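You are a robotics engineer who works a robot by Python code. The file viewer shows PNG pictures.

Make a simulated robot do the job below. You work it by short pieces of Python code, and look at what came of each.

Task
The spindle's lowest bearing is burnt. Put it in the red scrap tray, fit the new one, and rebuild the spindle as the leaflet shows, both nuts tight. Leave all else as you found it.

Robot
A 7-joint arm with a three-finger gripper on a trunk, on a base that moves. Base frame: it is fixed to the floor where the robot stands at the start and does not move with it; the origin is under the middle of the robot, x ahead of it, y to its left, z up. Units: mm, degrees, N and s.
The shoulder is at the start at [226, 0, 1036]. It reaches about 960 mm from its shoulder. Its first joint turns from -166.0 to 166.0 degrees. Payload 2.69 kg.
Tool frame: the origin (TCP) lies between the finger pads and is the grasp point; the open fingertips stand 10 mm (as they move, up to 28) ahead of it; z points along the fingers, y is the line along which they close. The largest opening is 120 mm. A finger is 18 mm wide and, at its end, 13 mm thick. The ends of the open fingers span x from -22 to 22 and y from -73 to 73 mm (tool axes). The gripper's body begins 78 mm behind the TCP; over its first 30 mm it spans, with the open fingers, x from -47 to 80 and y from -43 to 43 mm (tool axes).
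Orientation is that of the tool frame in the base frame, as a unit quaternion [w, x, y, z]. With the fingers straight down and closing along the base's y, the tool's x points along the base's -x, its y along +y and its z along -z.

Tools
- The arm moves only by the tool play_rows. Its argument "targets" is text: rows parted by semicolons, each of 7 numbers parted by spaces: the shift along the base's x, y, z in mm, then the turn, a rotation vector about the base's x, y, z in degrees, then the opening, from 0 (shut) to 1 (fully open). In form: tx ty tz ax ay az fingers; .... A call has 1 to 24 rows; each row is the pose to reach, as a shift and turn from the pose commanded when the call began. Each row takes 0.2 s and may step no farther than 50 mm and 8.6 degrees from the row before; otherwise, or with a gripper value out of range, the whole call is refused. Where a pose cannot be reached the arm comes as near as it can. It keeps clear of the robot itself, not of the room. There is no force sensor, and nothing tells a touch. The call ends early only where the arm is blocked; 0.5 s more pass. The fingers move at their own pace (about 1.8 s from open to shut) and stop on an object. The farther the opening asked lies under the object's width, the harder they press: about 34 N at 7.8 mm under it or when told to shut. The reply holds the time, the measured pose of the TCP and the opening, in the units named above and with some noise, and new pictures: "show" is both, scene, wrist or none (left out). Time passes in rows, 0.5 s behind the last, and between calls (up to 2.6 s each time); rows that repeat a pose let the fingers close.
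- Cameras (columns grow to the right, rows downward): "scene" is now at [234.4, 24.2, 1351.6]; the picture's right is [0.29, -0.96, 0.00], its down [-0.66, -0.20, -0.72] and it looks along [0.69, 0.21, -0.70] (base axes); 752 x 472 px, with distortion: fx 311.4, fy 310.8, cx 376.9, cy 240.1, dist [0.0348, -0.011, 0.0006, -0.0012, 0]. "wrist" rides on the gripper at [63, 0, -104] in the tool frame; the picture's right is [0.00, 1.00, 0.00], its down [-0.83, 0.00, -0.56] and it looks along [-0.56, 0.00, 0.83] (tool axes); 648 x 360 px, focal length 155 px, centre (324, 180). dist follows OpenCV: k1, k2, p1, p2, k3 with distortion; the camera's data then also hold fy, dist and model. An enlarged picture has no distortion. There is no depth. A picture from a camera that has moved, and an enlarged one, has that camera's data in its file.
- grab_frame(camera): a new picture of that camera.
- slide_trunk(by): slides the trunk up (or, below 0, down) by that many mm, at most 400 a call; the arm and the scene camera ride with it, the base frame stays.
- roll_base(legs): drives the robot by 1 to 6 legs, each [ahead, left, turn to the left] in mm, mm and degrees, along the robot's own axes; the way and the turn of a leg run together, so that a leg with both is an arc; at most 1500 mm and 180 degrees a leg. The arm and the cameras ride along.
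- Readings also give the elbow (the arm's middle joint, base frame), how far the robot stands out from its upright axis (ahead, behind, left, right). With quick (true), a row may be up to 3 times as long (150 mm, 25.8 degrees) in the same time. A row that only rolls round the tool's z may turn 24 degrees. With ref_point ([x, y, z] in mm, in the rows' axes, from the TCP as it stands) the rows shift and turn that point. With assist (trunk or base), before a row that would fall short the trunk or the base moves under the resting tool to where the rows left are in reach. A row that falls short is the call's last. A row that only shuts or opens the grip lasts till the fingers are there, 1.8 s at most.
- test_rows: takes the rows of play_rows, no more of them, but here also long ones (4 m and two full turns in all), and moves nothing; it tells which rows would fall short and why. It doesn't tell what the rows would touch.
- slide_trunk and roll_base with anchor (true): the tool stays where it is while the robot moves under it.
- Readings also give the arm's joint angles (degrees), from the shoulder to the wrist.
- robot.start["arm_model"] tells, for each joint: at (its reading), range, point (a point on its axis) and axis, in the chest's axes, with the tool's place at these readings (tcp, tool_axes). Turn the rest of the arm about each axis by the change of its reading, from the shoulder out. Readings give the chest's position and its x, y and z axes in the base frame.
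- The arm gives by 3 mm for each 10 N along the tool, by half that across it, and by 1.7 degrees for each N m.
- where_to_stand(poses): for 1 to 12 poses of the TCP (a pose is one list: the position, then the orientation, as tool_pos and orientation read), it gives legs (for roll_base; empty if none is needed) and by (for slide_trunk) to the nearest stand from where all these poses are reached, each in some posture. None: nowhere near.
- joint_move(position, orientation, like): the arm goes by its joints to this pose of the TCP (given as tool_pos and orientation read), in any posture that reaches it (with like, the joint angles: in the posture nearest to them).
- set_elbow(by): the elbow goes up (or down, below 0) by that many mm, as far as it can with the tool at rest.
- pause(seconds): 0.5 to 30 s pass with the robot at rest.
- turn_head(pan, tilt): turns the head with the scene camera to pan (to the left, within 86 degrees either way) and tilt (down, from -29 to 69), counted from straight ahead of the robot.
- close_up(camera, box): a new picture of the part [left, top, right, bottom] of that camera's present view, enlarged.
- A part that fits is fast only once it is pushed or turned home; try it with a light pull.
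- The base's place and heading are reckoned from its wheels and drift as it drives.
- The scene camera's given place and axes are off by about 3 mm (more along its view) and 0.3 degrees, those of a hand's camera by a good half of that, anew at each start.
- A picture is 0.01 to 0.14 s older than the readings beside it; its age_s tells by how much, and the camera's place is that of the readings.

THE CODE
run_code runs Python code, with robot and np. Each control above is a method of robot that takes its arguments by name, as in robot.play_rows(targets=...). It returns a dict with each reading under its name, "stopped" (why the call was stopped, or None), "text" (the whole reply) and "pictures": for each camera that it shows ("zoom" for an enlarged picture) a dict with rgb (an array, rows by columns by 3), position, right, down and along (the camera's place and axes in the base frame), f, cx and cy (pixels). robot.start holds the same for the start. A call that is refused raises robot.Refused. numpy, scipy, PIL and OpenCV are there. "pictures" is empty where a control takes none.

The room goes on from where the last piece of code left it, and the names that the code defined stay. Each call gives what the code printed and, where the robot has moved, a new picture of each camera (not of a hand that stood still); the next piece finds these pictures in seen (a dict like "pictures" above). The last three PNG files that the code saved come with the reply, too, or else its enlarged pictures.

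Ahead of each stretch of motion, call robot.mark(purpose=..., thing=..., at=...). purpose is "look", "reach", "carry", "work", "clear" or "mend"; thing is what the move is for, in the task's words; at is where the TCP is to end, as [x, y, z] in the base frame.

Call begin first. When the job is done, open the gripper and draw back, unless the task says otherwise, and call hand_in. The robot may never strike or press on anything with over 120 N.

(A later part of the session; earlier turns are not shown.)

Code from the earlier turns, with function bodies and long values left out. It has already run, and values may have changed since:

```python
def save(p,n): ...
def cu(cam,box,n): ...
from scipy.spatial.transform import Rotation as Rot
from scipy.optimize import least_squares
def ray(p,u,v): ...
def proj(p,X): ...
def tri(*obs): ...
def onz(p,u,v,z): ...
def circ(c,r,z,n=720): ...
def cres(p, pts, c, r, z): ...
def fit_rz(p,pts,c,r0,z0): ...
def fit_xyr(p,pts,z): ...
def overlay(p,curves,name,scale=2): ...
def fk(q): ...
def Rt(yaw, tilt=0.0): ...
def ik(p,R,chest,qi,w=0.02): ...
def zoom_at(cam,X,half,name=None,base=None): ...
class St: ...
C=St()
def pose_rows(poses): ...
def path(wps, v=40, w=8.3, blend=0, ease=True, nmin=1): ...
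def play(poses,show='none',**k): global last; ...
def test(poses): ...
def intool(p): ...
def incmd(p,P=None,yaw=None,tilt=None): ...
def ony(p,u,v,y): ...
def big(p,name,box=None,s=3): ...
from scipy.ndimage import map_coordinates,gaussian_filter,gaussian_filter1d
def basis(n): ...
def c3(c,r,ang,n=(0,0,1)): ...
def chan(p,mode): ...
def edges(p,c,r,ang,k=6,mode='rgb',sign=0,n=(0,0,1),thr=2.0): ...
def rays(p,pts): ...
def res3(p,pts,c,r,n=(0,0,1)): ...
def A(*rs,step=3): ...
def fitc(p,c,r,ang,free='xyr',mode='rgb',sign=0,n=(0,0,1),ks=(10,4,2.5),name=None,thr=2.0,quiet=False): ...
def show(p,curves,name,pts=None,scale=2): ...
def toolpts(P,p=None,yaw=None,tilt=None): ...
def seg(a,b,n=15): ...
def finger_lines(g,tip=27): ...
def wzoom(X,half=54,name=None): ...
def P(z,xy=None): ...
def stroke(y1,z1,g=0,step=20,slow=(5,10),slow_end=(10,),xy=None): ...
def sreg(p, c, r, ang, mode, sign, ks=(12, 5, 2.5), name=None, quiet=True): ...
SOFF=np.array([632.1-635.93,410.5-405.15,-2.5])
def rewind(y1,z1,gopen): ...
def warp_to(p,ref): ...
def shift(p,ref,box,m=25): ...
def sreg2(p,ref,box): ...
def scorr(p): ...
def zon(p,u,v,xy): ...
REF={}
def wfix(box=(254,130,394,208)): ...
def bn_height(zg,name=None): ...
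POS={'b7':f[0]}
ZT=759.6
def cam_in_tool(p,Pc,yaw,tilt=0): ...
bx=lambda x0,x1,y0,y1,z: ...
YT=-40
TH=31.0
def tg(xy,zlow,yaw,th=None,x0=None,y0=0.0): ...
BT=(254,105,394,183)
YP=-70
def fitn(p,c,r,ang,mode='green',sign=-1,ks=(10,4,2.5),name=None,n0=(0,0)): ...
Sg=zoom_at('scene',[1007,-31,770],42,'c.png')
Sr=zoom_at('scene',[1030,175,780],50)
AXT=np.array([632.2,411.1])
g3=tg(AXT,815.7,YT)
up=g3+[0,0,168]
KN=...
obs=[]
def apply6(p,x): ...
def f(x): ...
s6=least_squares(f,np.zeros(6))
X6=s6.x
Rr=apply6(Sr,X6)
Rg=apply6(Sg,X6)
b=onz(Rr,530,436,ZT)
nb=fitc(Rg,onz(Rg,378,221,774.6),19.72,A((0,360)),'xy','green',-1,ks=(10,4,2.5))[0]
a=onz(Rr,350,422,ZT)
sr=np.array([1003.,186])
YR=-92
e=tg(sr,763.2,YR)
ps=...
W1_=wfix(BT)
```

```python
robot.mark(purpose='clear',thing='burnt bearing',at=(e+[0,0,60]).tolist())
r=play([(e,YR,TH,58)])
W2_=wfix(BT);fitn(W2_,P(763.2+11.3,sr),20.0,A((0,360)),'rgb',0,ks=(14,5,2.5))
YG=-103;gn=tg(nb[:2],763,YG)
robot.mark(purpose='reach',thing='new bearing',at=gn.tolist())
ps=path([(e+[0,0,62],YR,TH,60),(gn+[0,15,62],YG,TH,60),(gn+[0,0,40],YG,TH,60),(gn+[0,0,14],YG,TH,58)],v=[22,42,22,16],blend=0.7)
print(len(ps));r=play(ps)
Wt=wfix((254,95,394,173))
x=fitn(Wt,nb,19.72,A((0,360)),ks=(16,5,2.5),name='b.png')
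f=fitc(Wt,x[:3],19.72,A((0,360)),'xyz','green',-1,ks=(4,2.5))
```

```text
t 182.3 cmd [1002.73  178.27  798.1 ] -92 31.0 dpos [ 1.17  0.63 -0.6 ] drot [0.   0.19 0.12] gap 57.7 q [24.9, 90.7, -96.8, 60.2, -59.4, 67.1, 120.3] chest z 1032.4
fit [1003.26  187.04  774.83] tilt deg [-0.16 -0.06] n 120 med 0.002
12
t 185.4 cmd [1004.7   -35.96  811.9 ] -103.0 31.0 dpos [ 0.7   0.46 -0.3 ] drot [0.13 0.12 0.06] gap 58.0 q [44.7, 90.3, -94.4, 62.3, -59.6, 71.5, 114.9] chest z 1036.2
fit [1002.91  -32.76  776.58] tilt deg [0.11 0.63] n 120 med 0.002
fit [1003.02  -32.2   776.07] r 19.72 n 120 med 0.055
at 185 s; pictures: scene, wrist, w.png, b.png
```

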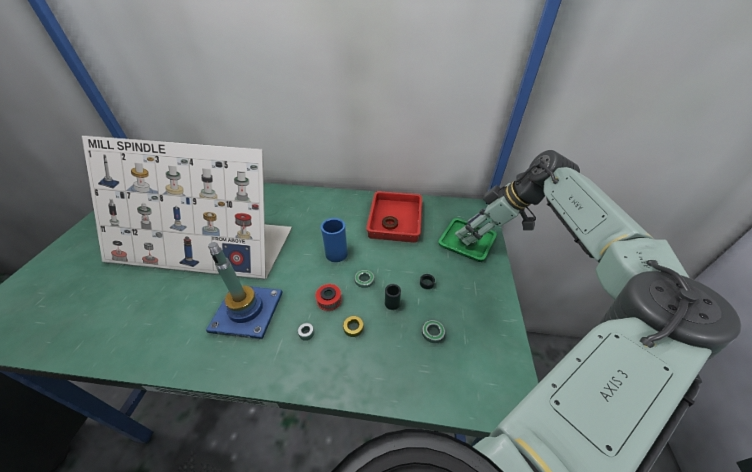

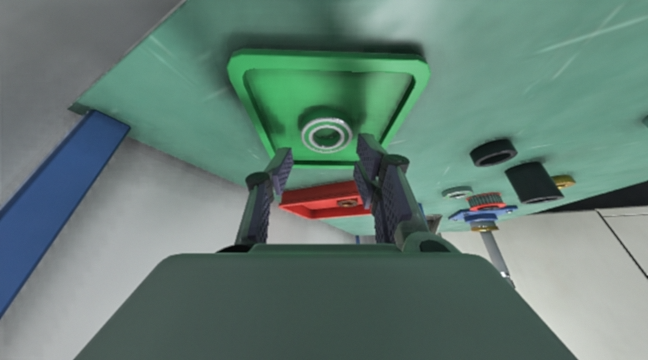

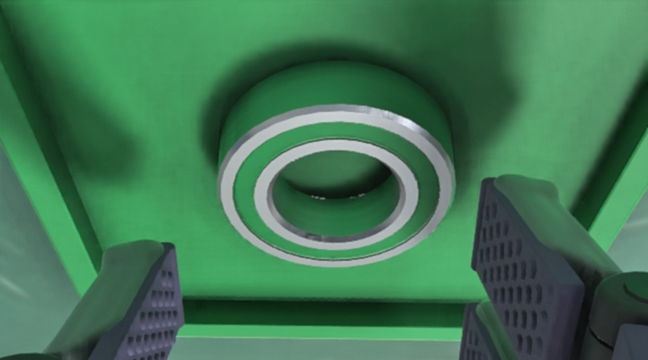

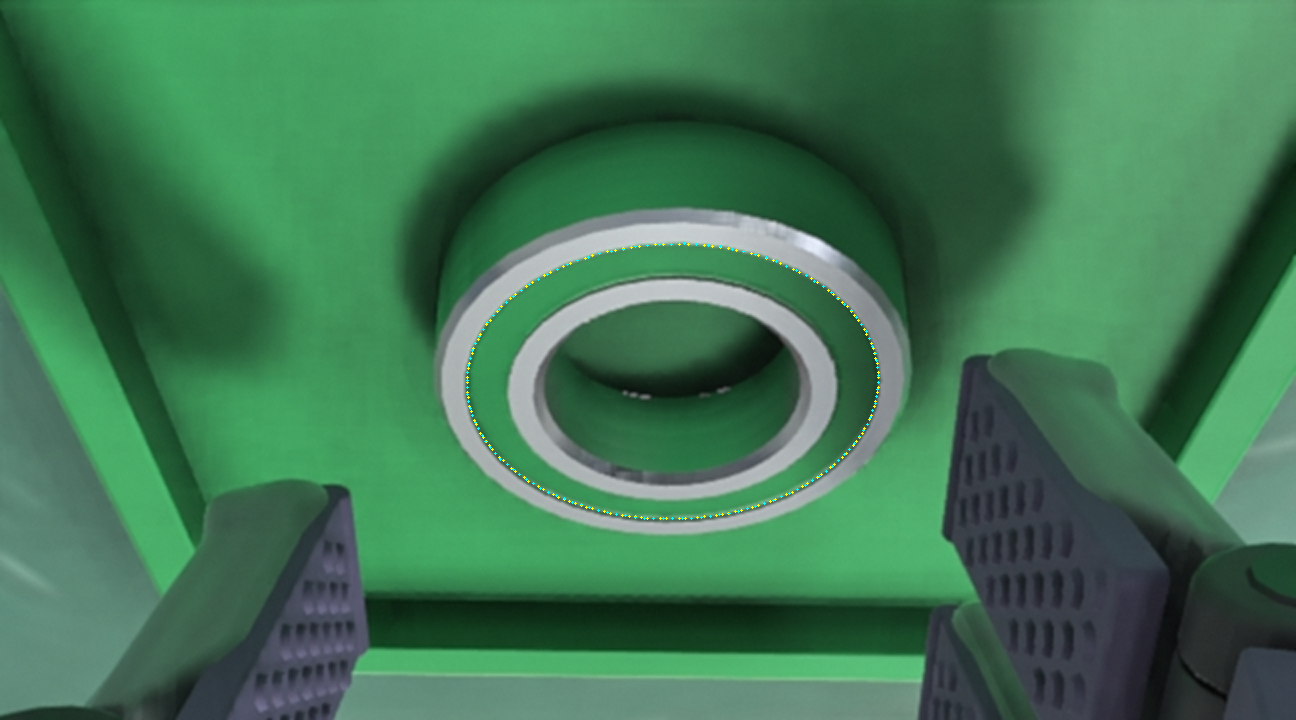

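```python
def hd(yaw): a=np.radians(yaw);return np.array([np.cos(a),np.sin(a)]),np.array([np.sin(a),-np.cos(a)])
ex,ey=hd(YG)
xy=x[:2]-0.99*ex-0.25*ey;gn=tg(xy,x[2]-12.25,YG)
r=play([(gn+[0,0,8],YG,TH,56),(gn+[0,0,2],YG,TH,54),(gn,YG,TH,51),(gn,YG,TH,0)])
W1_=wfix(BT);xn=fitn(W1_,x[:3],19.72,A((0,360)),name='b.png')
def inhand(X): return Rt(C.yaw,C.tilt).T@(np.array(X[:3])-C.p)
print('in hand',inhand(xn),'ref b5',Rt(YT,TH).T@(np.array([632.71,410.47,995.53])-np.array([638.03,406.33,1018.1])))
```

```text
t 186.9 cmd [1001.63  -39.39  799.24] -103 31.0 dpos [0.77 0.49 0.66] drot [-0.2   0.14  0.14] gap 46.8 q [45.4, 89.5, -95.1, 63.1, -60.1, 70.7, 114.6] chest z 1036.2
fit [1003.08  -32.3   775.34] tilt deg [0.   0.65] n 120 med 0.001
in hand [ 6.1   0.18 24.21] ref b5 [ 5.85  0.25 22.82]
at 187 s; pictures: scene, wrist, w.png, b.png
```

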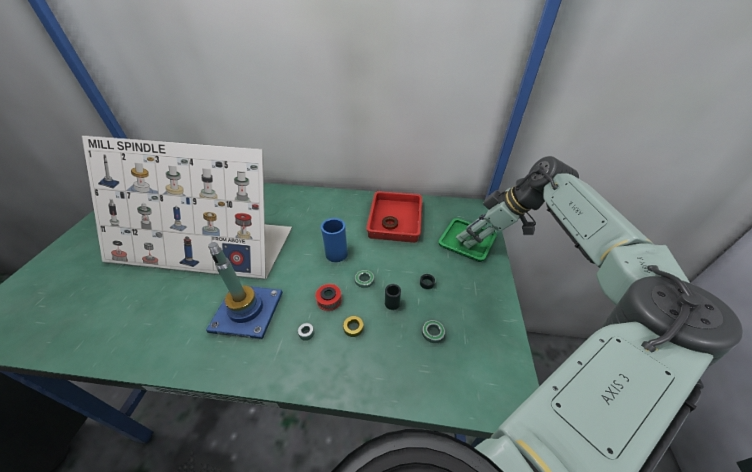

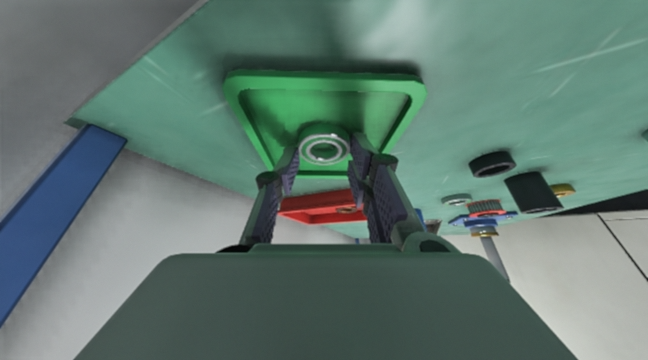

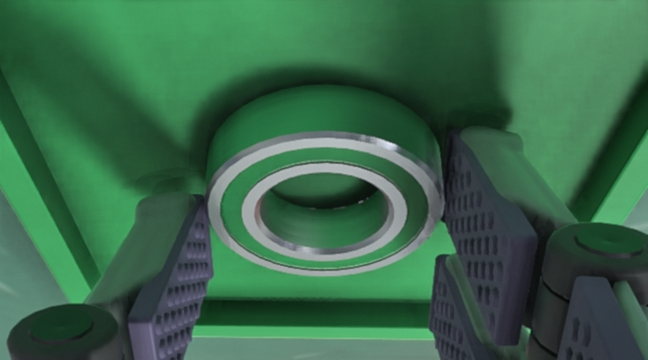

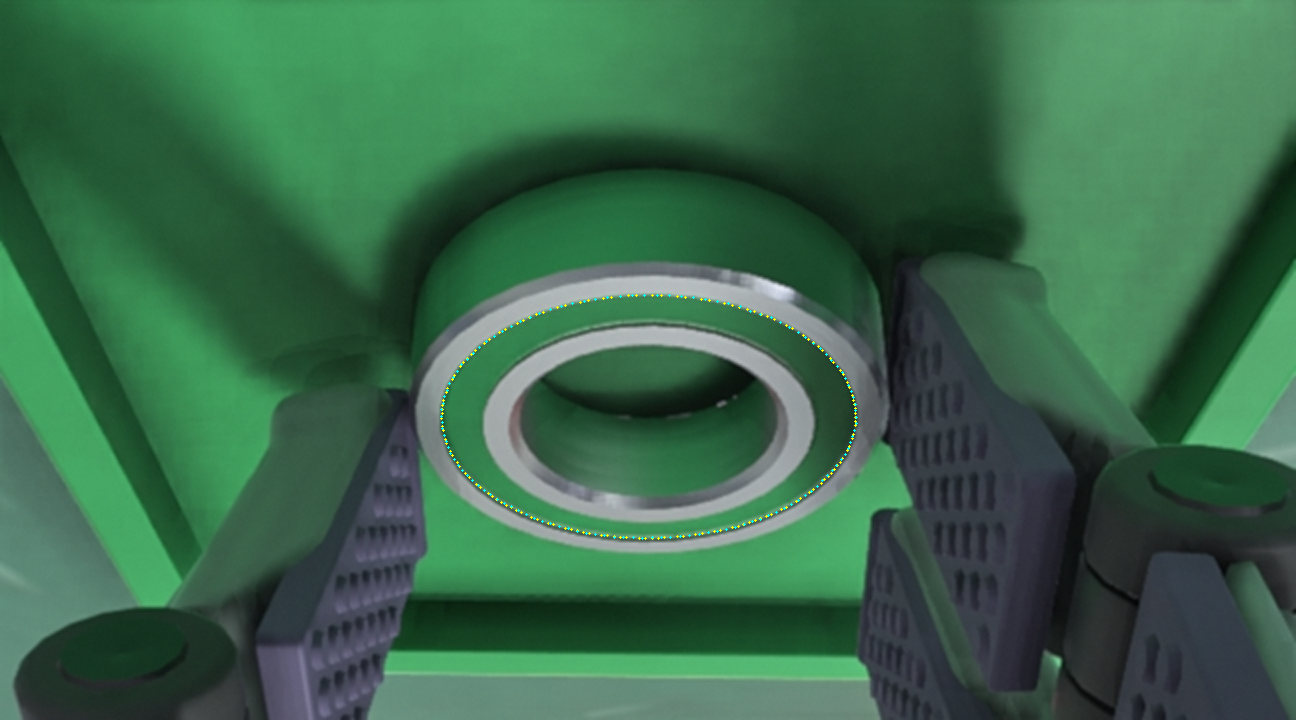

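```python
robot.mark(purpose='carry',thing='new bearing',at=g3.tolist())
r=play([(gn+[0,0,dz],YG,TH,0) for dz in(4,12,22)])
W1_=wfix(BT);xn=fitn(W1_,np.array(xn[:3])+[0,0,22],19.72,A((0,360)),name='b.png');print('in hand',inhand(xn))
```

```text
t 188.0 cmd [1001.63  -39.39  821.24] -103 31.0 dpos [ 1.47  0.89 -0.64] drot [-0.2   0.14  0.14] gap 46.8 q [45.4, 91.3, -94.2, 63.3, -59.3, 72.0, 115.5] chest z 1036.2
fit [1003.09  -32.3   797.35] tilt deg [0.01 0.66] n 120 med 0.002
in hand [ 6.1   0.17 24.2 ]
at 188 s; pictures: scene, wrist, w.png, b.png
```

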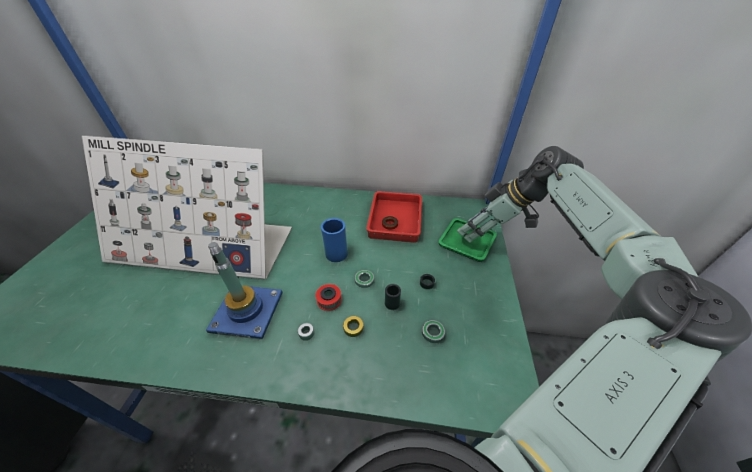

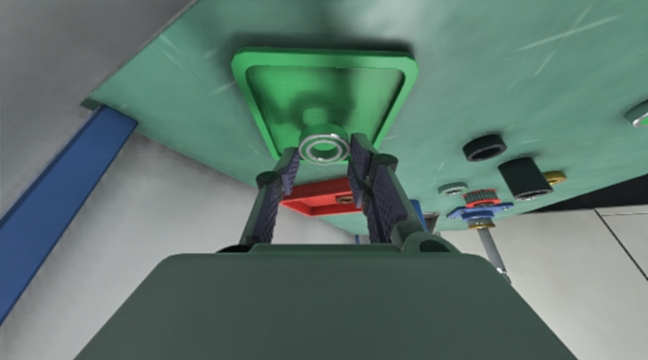

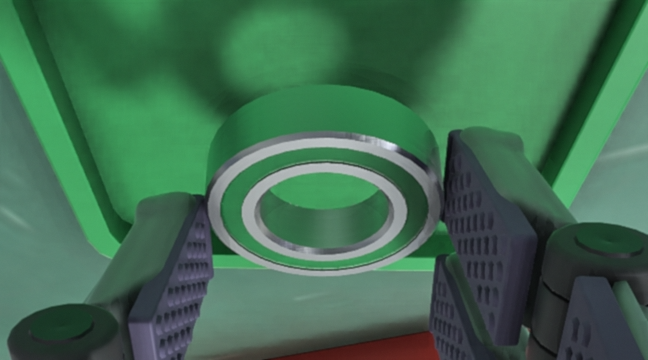

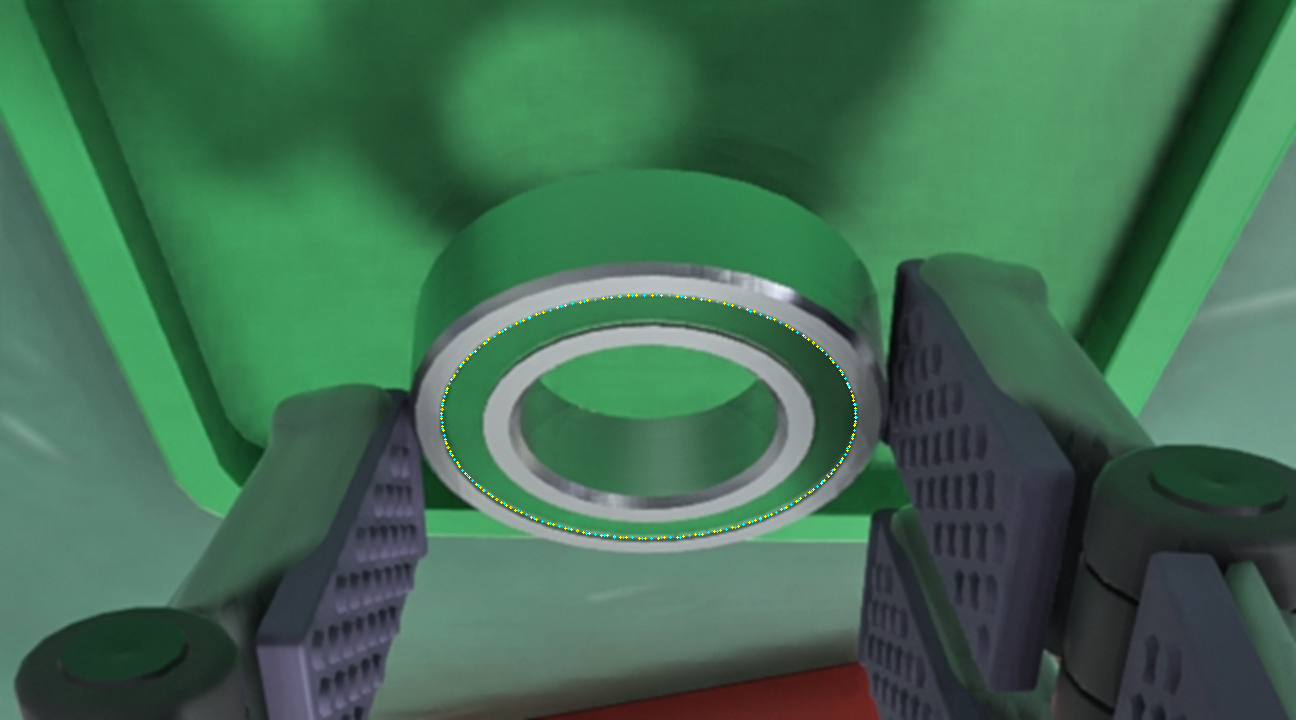

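```python
hn=inhand(xn);TGT=np.array([632.6,410.65])
def over(h,ztop,yaw=YT,th=TH,xy=None): return np.r_[TGT if xy is None else xy,ztop]-Rt(yaw,th)@h
up=over(hn,994.3);print(up)
s0=C.p.copy()
ps=path([(s0+[0,0,50],YG,TH,0),(np.r_[s0[:2]+(up-s0)[:2]*0.45,1005],-75,TH,0),(up+[25,-30,14],YT-3,TH,0),(up+[0,0,10],YT,TH,0),(up,YT,TH,0)],v=[28,42,40,18,8],blend=0.8)
print(len(ps));r=play(ps)
Wa_=wfix(BT);x=fitn(Wa_,P(994.3,TGT),19.72,A((0,360)),name='b.png');print('in hand',inhand(x))
Sa_=zoom_at('scene',[640,400,985],55,'a.png')
print('wrist shaft shift',shift(Wa_,REF['b5_up'],[275,10,375,70],12),'bearing',shift(Wa_,REF['b5_up'],[225,140,425,275],12),'px/mm',Wa_['f']/140)
print('scene shaft',shift(Sa_,REF['b5_scene'],[360,345,480,450],20),'fingers',shift(Sa_,REF['b5_scene'],[225,95,490,300],20),'px/mm',Sa_['f']/590)
```

```text
[ 638.26  406.13 1018.18]
21
t 192.6 cmd [ 638.26  406.13 1018.18] -40.0 31.0 dpos [-0.36  1.17 -0.28] drot [-0.05  0.02 -0.05] gap 46.8 q [10.0, 109.5, -80.6, 94.6, -45.0, 78.3, 126.7] chest z 1036.5
fit [633.11 410.18 994.83] tilt deg [-0.73  0.29] n 120 med 0.002
in hand [ 6.42  0.2  23.39]
wrist shaft shift (array([ 0.68, -1.28], dtype=float32), 0.98) bearing (array([-0.29, -3.86], dtype=float32), 0.97) px/mm 5.105
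scene shaft (array([3.08, 6.68], dtype=float32), 0.98) fingers (array([3.06, 6.34], dtype=float32), 0.93) px/mm 3.6210169491525424
at 193 s; pictures: scene, wrist, w.png, b.png, a.png
```

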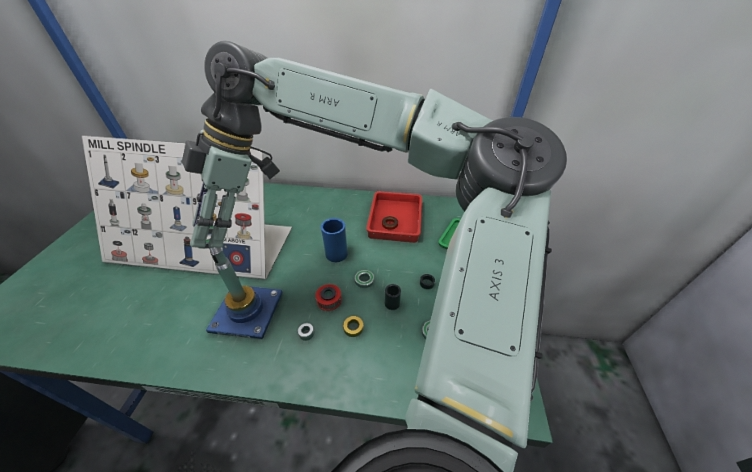

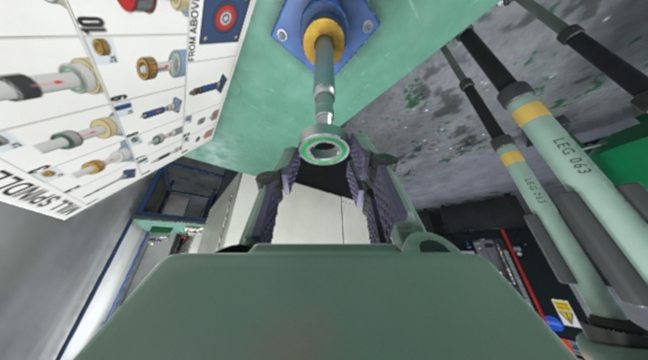

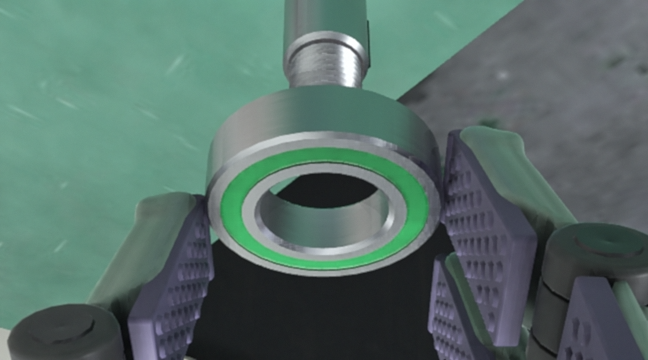

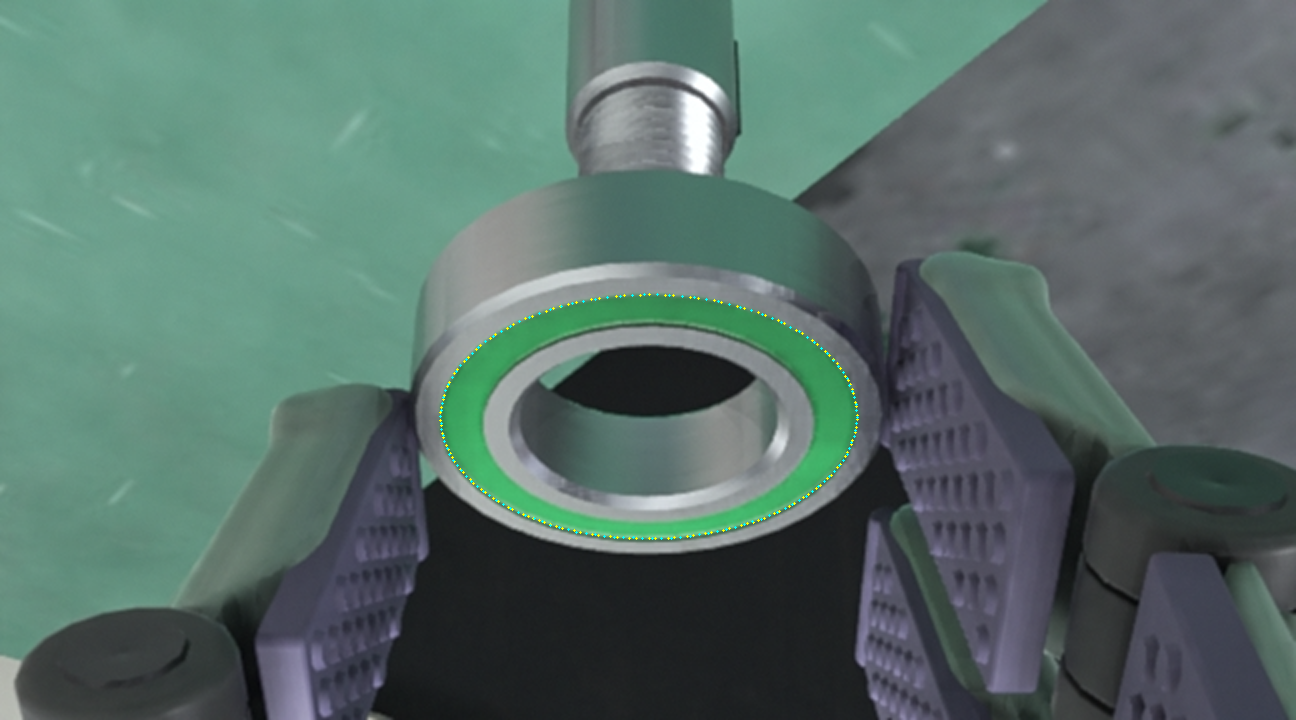

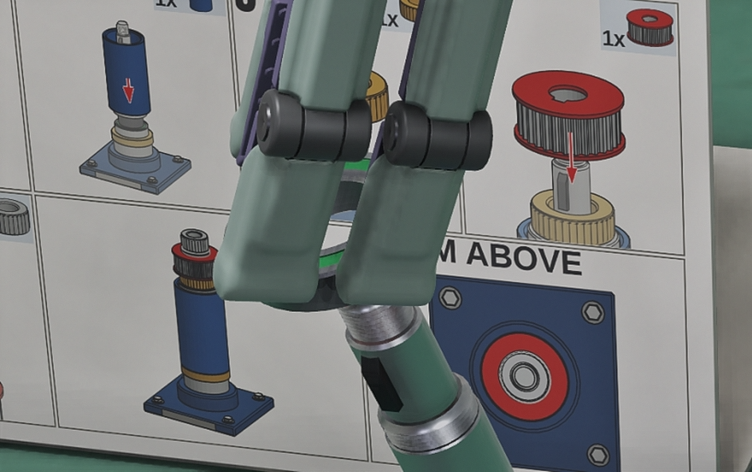

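```python
b=np.array([638.0,406.15]);dzb=1018.18-(994.83-12)
def down_to(zbot,v):
    r=play(path([(np.r_[b,zbot+dzb],YT,TH,0)],v=v))
    W_=wfix(BT);x=fitn(W_,P(zbot+12,TGT),19.72,A((-150,70)),ks=(12,4,2.5));print('in hand',inhand(x));return r,W_,inhand(x)
r,W_,h=down_to(943,10);save(W_,'a.png')
assert abs(h[2]-23.4)<1.2 and r['tool_pos'][2]-C.p[2]<3
r,W_,h=down_to(911,8);save(W_,'b.png')
assert abs(h[2]-23.4)<1.2 and r['tool_pos'][2]-C.p[2]<3
r=play(path([(np.r_[b,825+dzb],YT,TH,0),(np.r_[b,817.5+dzb],YT,TH,0),(np.r_[b,814.8+dzb],YT,TH,0)],v=[16,7,3]))
W_=wfix(BT);x=fitn(W_,P(827,TGT),19.72,A((-150,70)),ks=(12,4,2.5),name='c.png');print('in hand',inhand(x))
print('ring shift vs burnt',shift(W_,REF['b3'],[150,0,500,60],14))
```

```text
t 193.9 cmd [638.   406.15 978.35] -40.0 31.0 dpos [ 1.3   0.55 -1.25] drot [ 0.02 -0.01 -0.19] gap 46.8 q [10.6, 107.0, -83.7, 97.5, -47.6, 74.7, 126.1] chest z 1036.4
fit [632.78 410.26 954.94] tilt deg [-0.62  0.25] n 74 med 0.002
in hand [ 6.36  0.2  23.48]
t 195.3 cmd [638.   406.15 946.35] -40.0 31.0 dpos [ 1.2   0.65 -0.55] drot [-0.12 -0.07 -0.17] gap 46.8 q [10.7, 105.0, -86.4, 99.3, -49.8, 71.9, 125.5] chest z 1036.4
fit [632.74 410.29 922.92] tilt deg [-0.35  0.01] n 74 med 0.005
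in hand [ 6.33  0.21 23.53]
t 197.3 cmd [638.   406.15 850.15] -40.0 31.0 dpos [1.9  0.65 1.45] drot [-0.08  0.03 -0.16] gap 46.8 q [10.4, 98.6, -94.3, 101.9, -56.9, 64.9, 123.9] chest z 1035.5
fit [632.63 410.41 826.62] tilt deg [-0.45  0.19] n 74 med 0.001
in hand [ 6.24  0.19 23.69]
ring shift vs burnt (array([1.45, 0.  ]), 0.88)
at 197 s; pictures: scene, wrist, b.png, w.png, c.png
```

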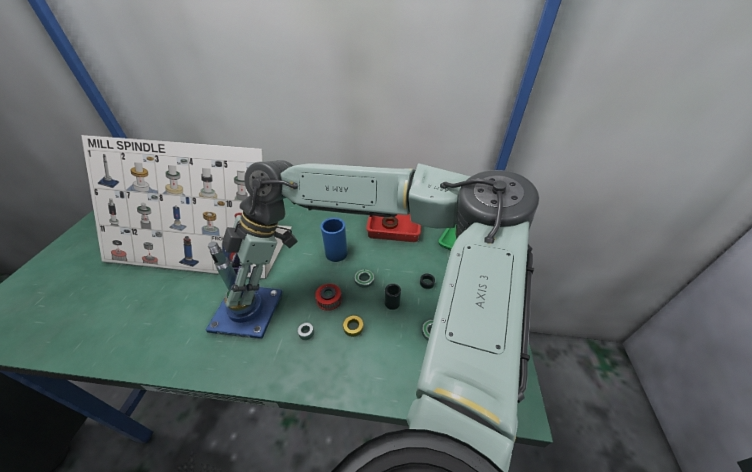

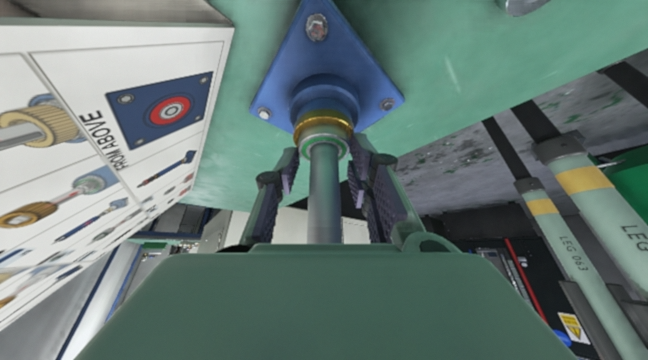

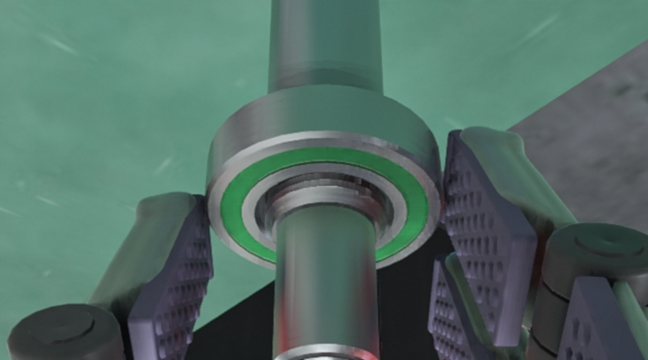

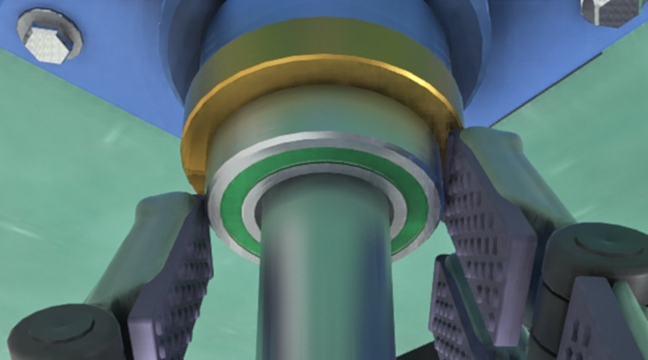

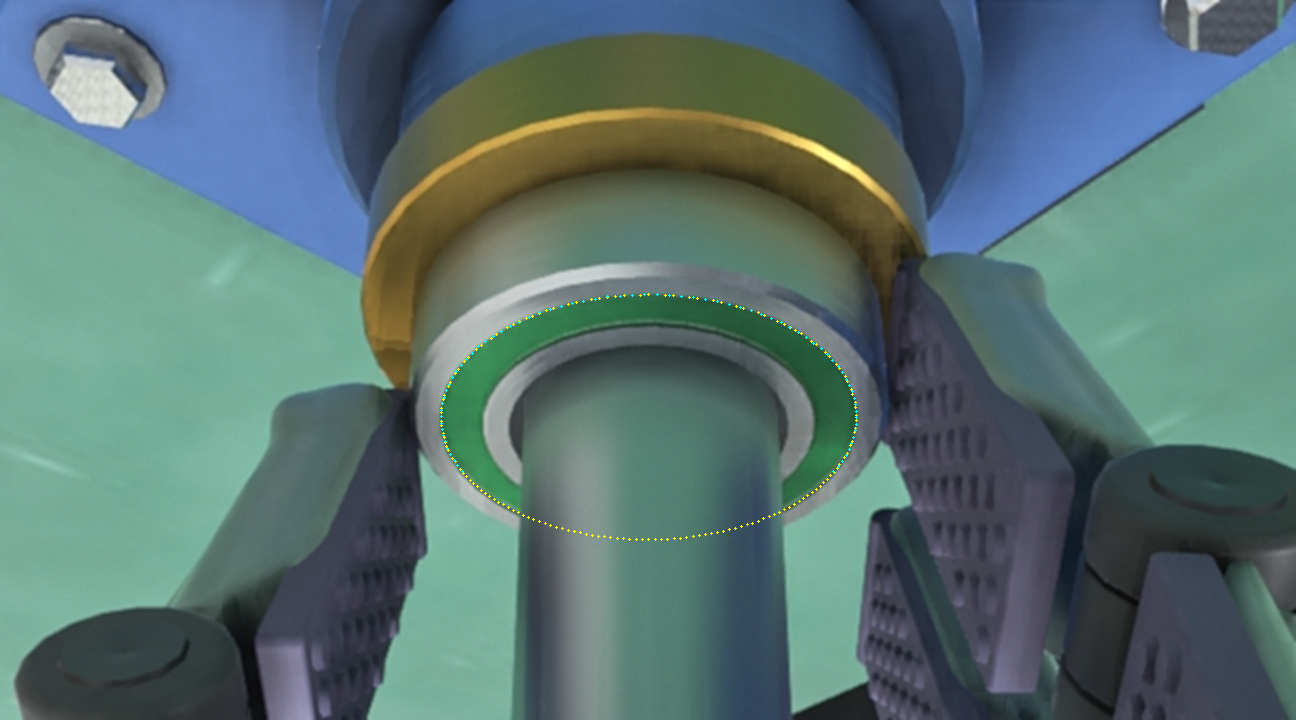

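```python
for p in(REF['b3'],W_): fitc(p,P(807.5,AXT),28.4,A((-100,20)),'z',ks=(8,3,2))
robot.mark(purpose='clear',thing='new bearing',at=(C.p+[0,0,170]).tolist())
p0=C.p+[0,0,0.6]
r=play([(p0,YT,TH,58)])
W2_=wfix(BT);x=fitn(W2_,P(827,TGT),19.72,A((-150,70)),ks=(12,4,2.5));fitc(W2_,P(807.5,AXT),28.4,A((-100,20)),'z',ks=(8,3,2))
s=POS['short'][:2];e=tg(s,ZT+1.0,YP);top=tg(AXT,990,YT)
robot.mark(purpose='reach',thing='short spacer',at=e.tolist())
ps=path([(top-[0,0,8],YT,TH,58),(top+[12,-24,6],YT-2,TH,56),(top+(e-top)*[.5,.5,0.1],-55,TH,52),(e+[0,0,100],YP,TH,48),(e+[0,0,18],YP,TH,47),(e+[0,0,2],YP,TH,46)],v=[28,28,44,44,32,12],blend=0.7)
print(len(ps));r=play(ps)
Wt=wfix(BT);f=fitc(Wt,POS['short'],16.55,A((0,360)),'xyz',ks=(8,4,2.5),name='b.png')
Sk7=zoom_at('scene',[635,405,830],45,'a.png')
```

```text
fit [632.2  411.1  806.96] r 28.40 n 40 med 0.075
fit [632.2  411.1  805.43] r 28.40 n 40 med 0.042
t 197.9 cmd [638.   406.15 850.75] -40 31.0 dpos [ 1.1   0.55 -1.45] drot [-0.01  0.24 -0.14] gap 58.0 q [10.3, 98.5, -94.4, 101.9, -57.0, 64.9, 123.8] chest z 1035.4
fit [632.69 410.45 828.3 ] tilt deg [-0.41  0.19] n 74 med 0.002
fit [632.2 411.1 807.1] r 28.40 n 40 med 0.041
22
t 202.8 cmd [827.47  37.61 797.5 ] -70.0 31.0 dpos [1.73 0.79 6.1 ] drot [ 0.84 -0.87  0.1 ] gap 46.7 q [56.9, 88.8, -93.5, 97.0, -61.6, 76.0, 105.1] chest z 1036.1
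fit [825.52  46.59 773.17] r 16.55 n 22 med 0.192
at 203 s; pictures: scene, wrist, w.png, b.png, a.png
```

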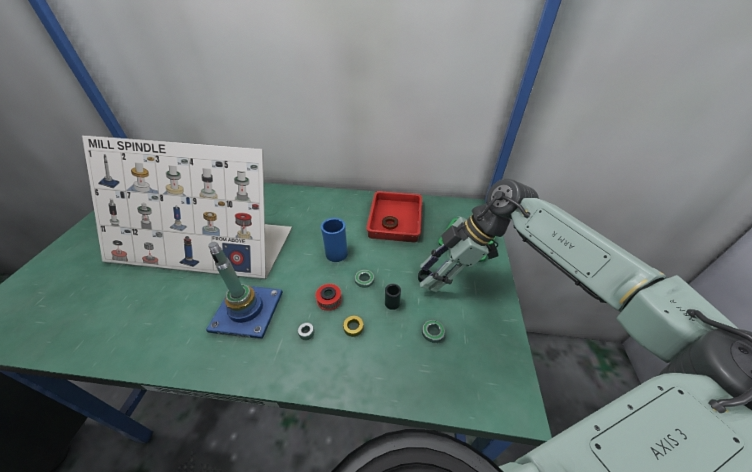

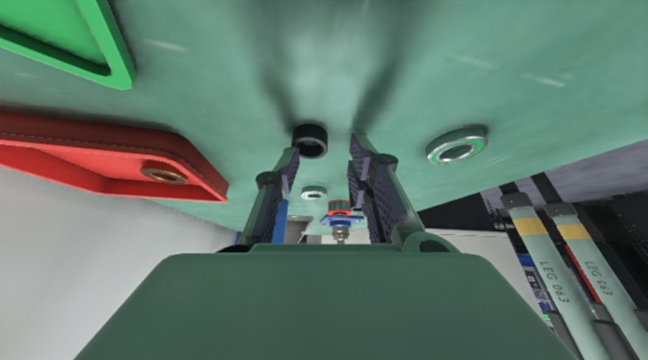

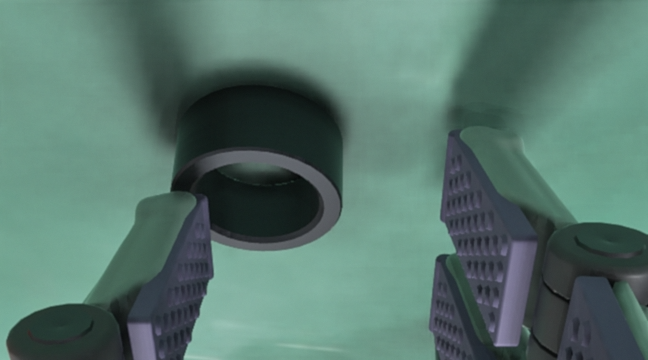

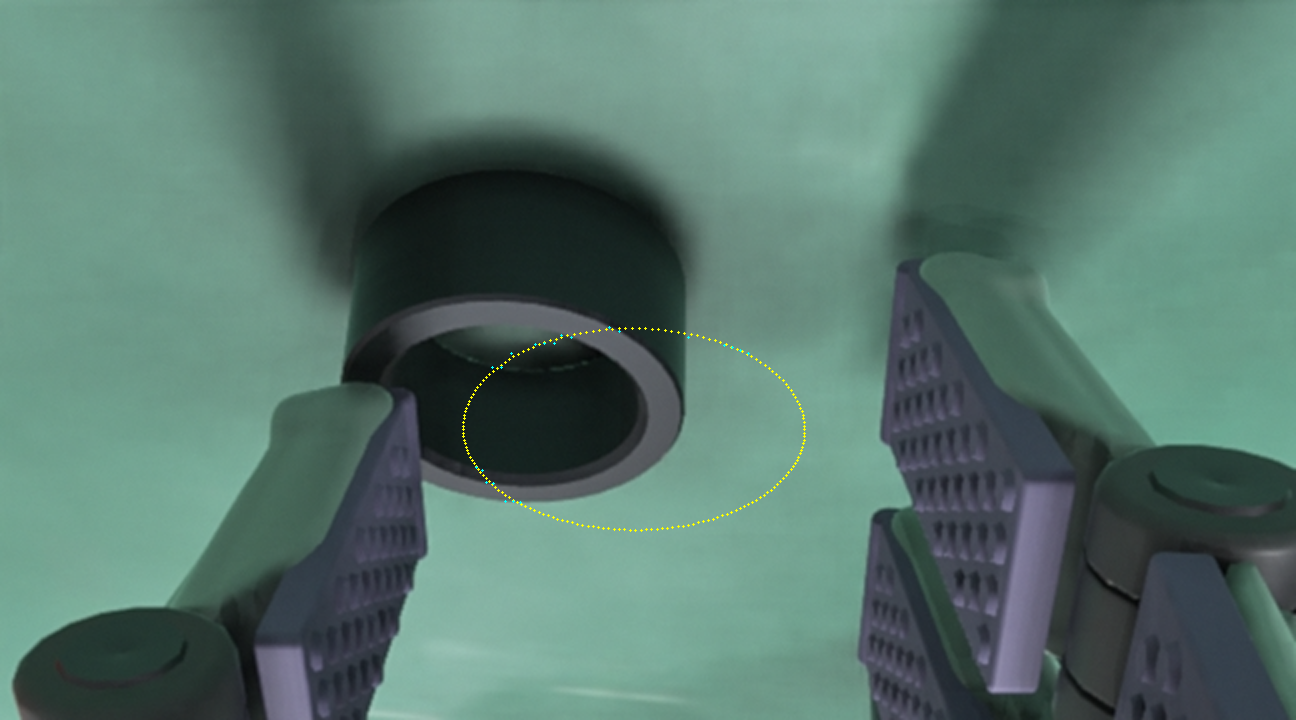

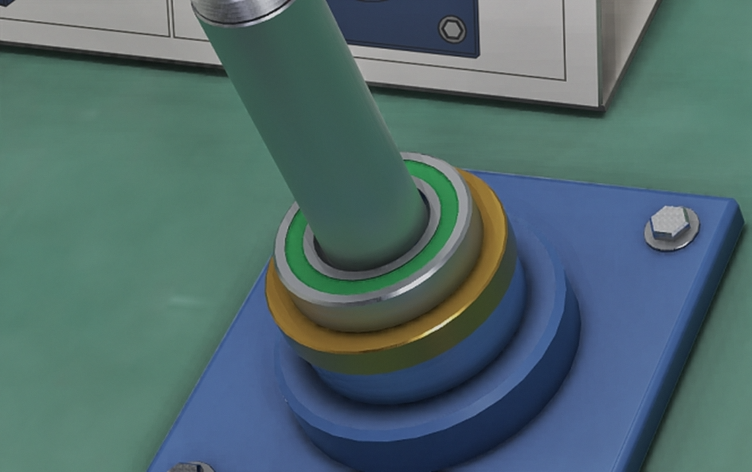

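```python
robot.mark(purpose='mend',thing='short spacer',at=(e+[0,0,20]).tolist())
r=play([(e+[0,0,11],YP,TH,48),(e+[0,0,20],YP,TH,54)])
Wt=wfix((244,90,384,168))
c0=np.r_[s+np.array([12.5,4.5]),775.5]
f=fitc(Wt,c0,16.55,A((0,360)),'xyz',ks=(16,6,2.5),name='b.png')
f=fitc(Wt,np.r_[f[0][:2],775.5],16.55,A((0,360)),'xy',ks=(8,4,2.5))
for i,(p,y,t,g) in enumerate(ps): print(i,p.round(0),round(y),round(g))
```

```text
t 203.6 cmd [827.47  37.61 815.5 ] -70 31.0 dpos [ 0.53 -0.11 -0.6 ] drot [-0.22  0.14  0.07] gap 53.4 q [56.5, 90.2, -92.8, 96.8, -60.5, 77.4, 106.1] chest z 1035.4
fit [837.73  52.26 776.86] r 16.55 n 114 med 0.052
fit [837.27  53.8  775.5 ] r 16.55 n 108 med 0.130
0 [638. 406. 864.] -40 58
1 [638. 406. 891.] -40 58
2 [638. 406. 919.] -40 58
3 [638. 406. 946.] -40 58
4 [638. 406. 973.] -40 58
5 [ 638.  406. 1000.] -40 58
6 [ 643.  397. 1021.] -41 57
7 [ 656.  371. 1027.] -43 56
8 [ 675.  335. 1022.] -46 55
9 [ 694.  297. 1016.] -49 54
10 [ 713.  260. 1009.] -52 53
11 [ 732.  223. 1000.] -55 52
12 [750. 189. 983.] -58 51
13 [767. 155. 963.] -60 51
14 [784. 121. 944.] -63 50
15 [802.  88. 924.] -66 49
16 [819.  55. 904.] -69 48
17 [827.  38. 879.] -70 48
18 [827.  38. 848.] -70 47
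19 [827.  38. 820.] -70 47
20 [827.  38. 803.] -70 46
21 [827.  38. 798.] -70 46
at 204 s; pictures: scene, wrist, w.png, b.png
```

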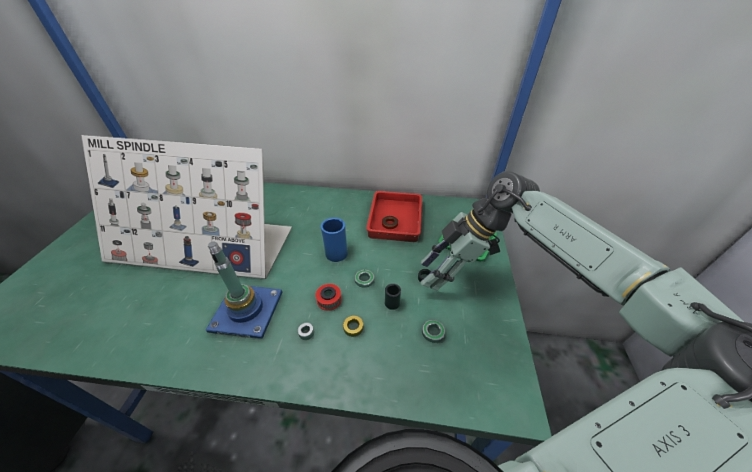

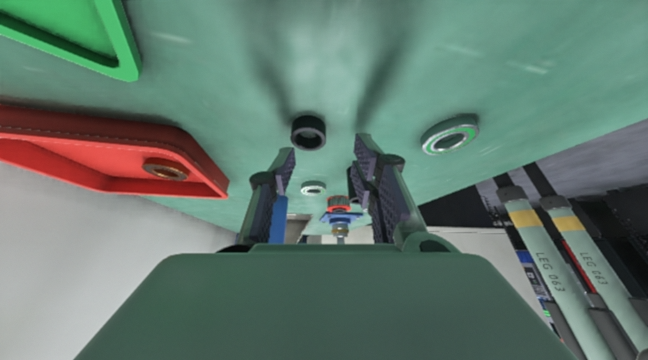

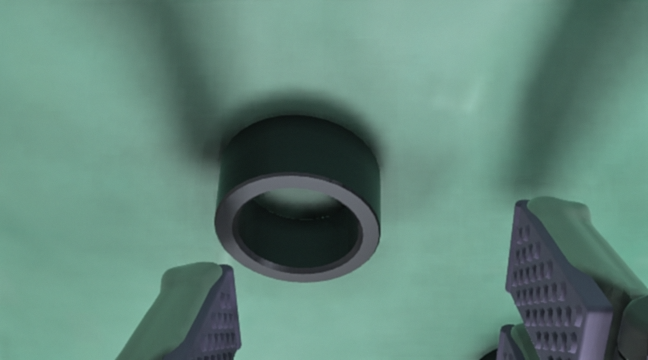

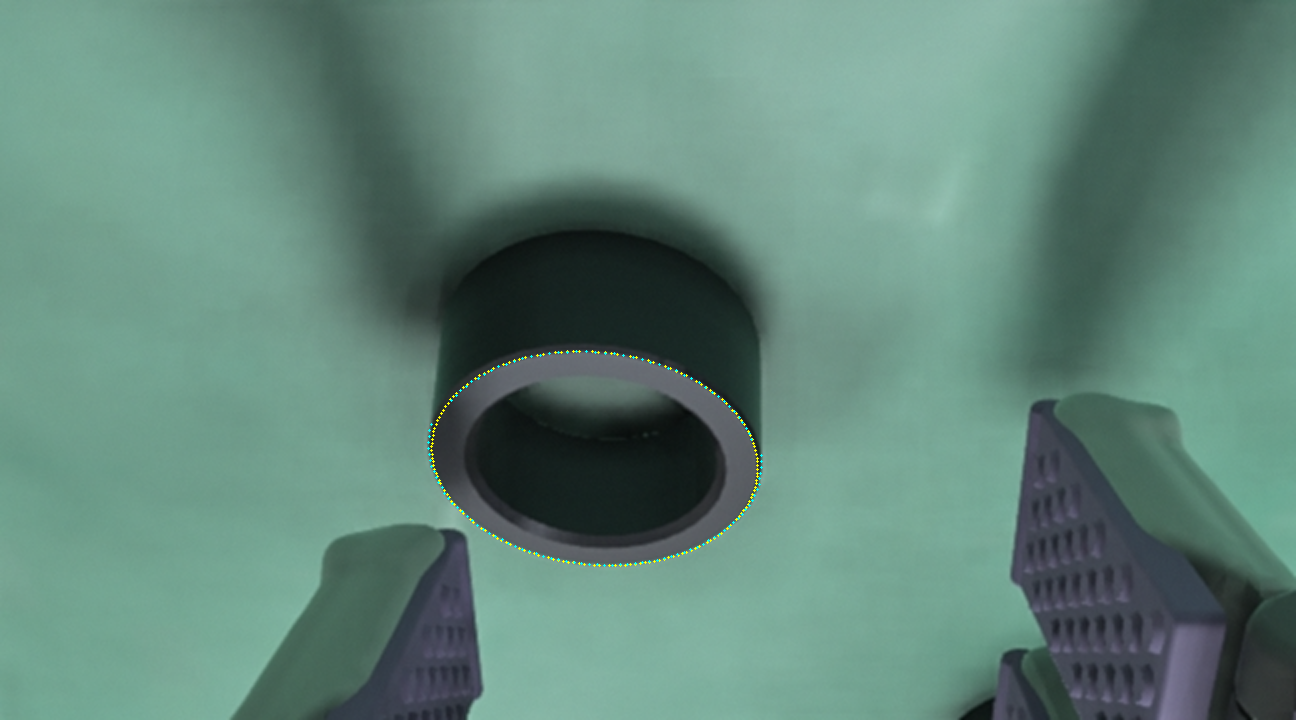

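```python
s=np.array([837.6,52.9]);e=tg(s,ZT+1.0,YP)
r=play([(e+[0,0,20]+(C.p-e)*[.4,.4,0],YP,TH,54),(e+[0,0,19],YP,TH,54),(e+[0,0,10],YP,TH,52),(e+[0,0,3],YP,TH,48),(e,YP,TH,42),(e,YP,TH,0)])
W1_=wfix(BT);f=fitc(W1_,P(775.5,s),16.55,A((0,360)),'xyz',ks=(8,4,2.5));print(inhand(f[0]))
print('shift vs held before',shift(W1_,REF['short_held'],[235,110,415,280],20))
assert 33<r['finger_gap']<36
robot.mark(purpose='carry',thing='short spacer',at=REF['short_cmd'].tolist())
up=REF['short_up_cmd'].copy();s0=C.p.copy()
ps=path([(s0+[0,0,100],YP,TH,0),(np.r_[s0[:2]+(up-s0)[:2]*0.5,1010],-55,TH,0),(up+[14,-30,14],YT-3,TH,0),(up+[0,0,10],YT,TH,0),(up,YT,TH,0)],v=[30,40,38,18,8],blend=0.8)
print(len(ps));r=play(ps)
Wa_=wfix(BT);save(Wa_,'b.png')
x=fitn(Wa_,[631.81,410.69,1000.45],16.95,A((0,360)),'rgb',0,ks=(8,4,2.5),name='b.png')
print('wrist shaft shift',shift(Wa_,REF['short_up'],[275,14,375,90],12),'spacer',shift(Wa_,REF['short_up'],[238,105,412,275],20))
```

```text
t 205.6 cmd [840.25  45.63 795.5 ] -70 31.0 dpos [ 1.25 -0.23  1.2 ] drot [-0.02  0.04 -0.04] gap 33.9 q [53.9, 88.8, -94.3, 93.7, -61.5, 76.5, 105.0] chest z 1035.5
fit [837.52  52.4  775.28] r 16.55 n 118 med 0.042
[ 4.16  0.24 21.09]
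shift vs held before (array([-0.24,  3.56], dtype=float32), 0.99)
18
t 209.7 cmd [ 637.93  405.88 1022.2 ] -40.0 31.0 dpos [ 2.37 -0.68  0.5 ] drot [ 0.11 -0.19 -0.08] gap 33.9 q [10.2, 110.2, -80.4, 94.4, -44.4, 78.5, 126.4] chest z 1035.9
fit [ 630.31  411.94 1000.42] tilt deg [-0.18 -0.06] n 106 med 0.037
wrist shaft shift (array([0.06, 2.1 ], dtype=float32), 0.99) spacer (array([-0.16,  3.5 ], dtype=float32), 0.98)
at 210 s; pictures: scene, wrist, w.png, b.png
```

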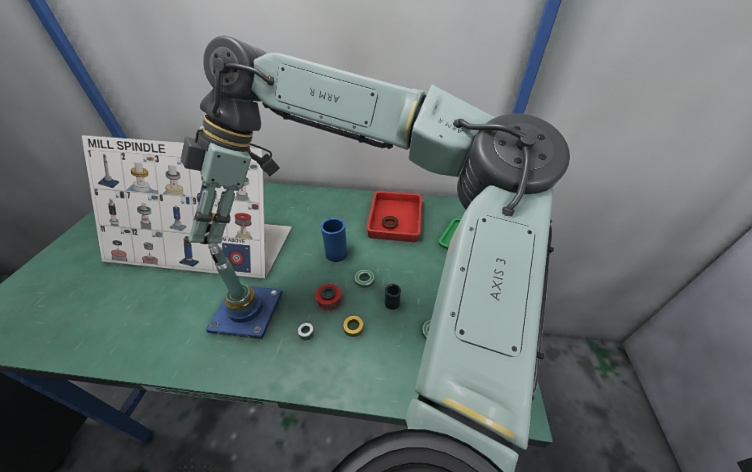

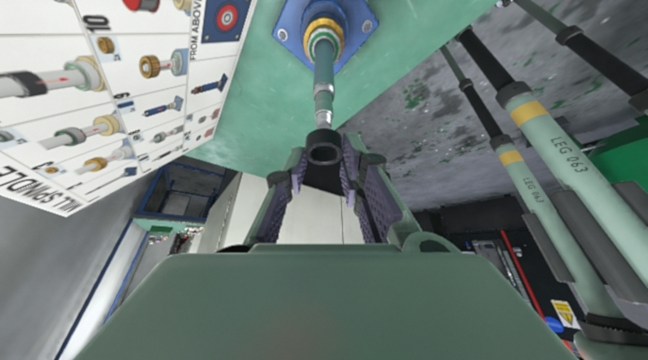

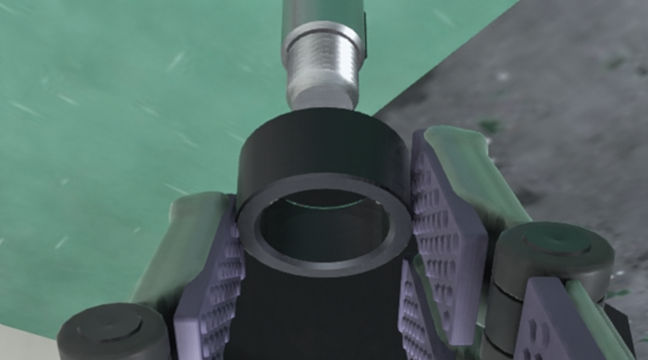

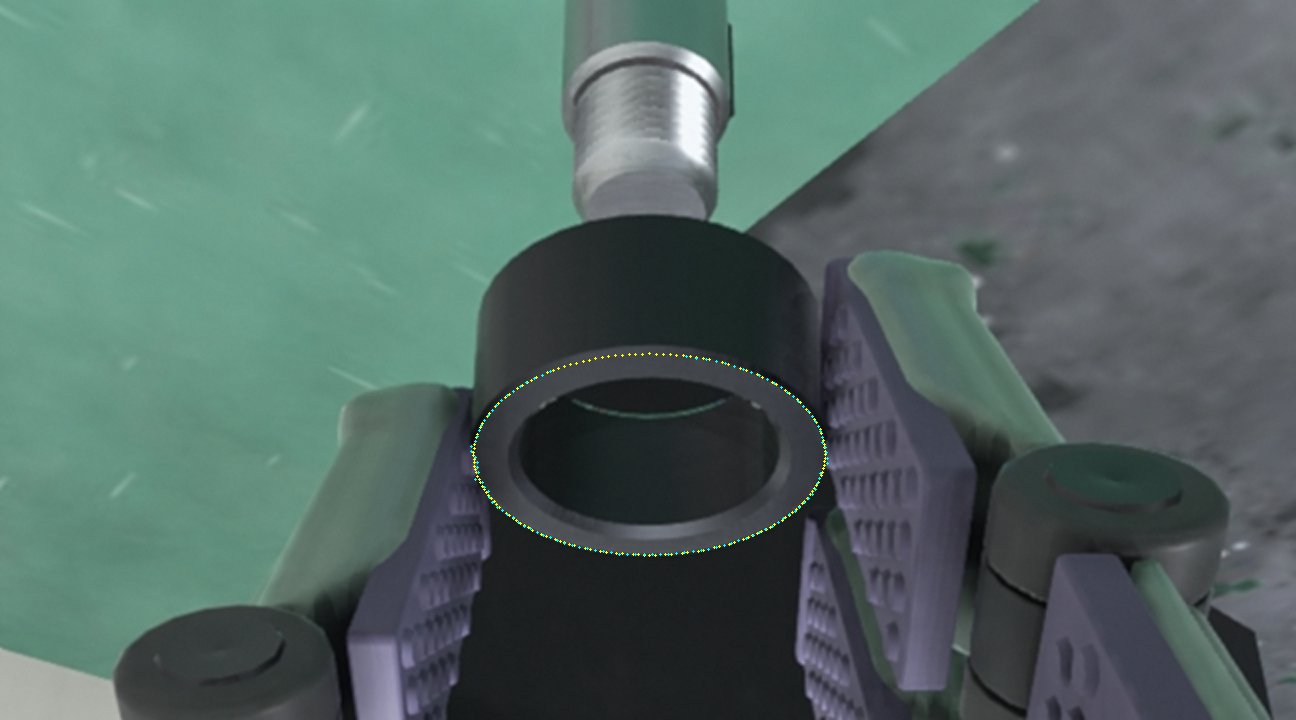

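```python
def width(p,v0,v1,u0,u1,k=7):
    im=gaussian_filter(np.asarray(p['rgb']).astype(float),(0.7,0.7,0));pr=im[v0:v1].mean(0);g=np.linalg.norm(np.gradient(pr,axis=0),axis=1)
    out=[]
    for u in(u0,u1):
        j=u-k+np.argmax(g[u-k:u+k+1]);a,b_,c_=g[j-1:j+2];out.append(j+0.5*(a-c_)/(a-2*b_+c_))
    return np.array(out),out[1]-out[0]
print(width(REF['short_up'],156,176,240,409),width(Wa_,160,180,240,409))
for p,dz in((REF['short_up'],0),(Wa_,0.8)):
    fitc(p,[632.1,410.5,985.6+dz],17,A((-120,40)),'xyz',ks=(6,3,2))
    fitc(p,[632.1,410.5,1001.4+dz],13.4,A((-110,30)),'z',ks=(4,2))
```

```text
(array([238.65, 410.38]), np.float64(171.73031424420182)) (array([237.92, 410.04]), np.float64(172.12654769644183))
fit [631.89 410.6  985.91] r 17.00 n 54 med 0.007
fit [ 632.1   410.5  1001.24] r 13.40 n 44 med 0.075
fit [632.32 410.27 987.19] r 17.00 n 54 med 0.009
fit [ 632.1   410.5  1002.05] r 13.40 n 44 med 0.034
at 210 s; pictures: none, as the robot has not moved
```

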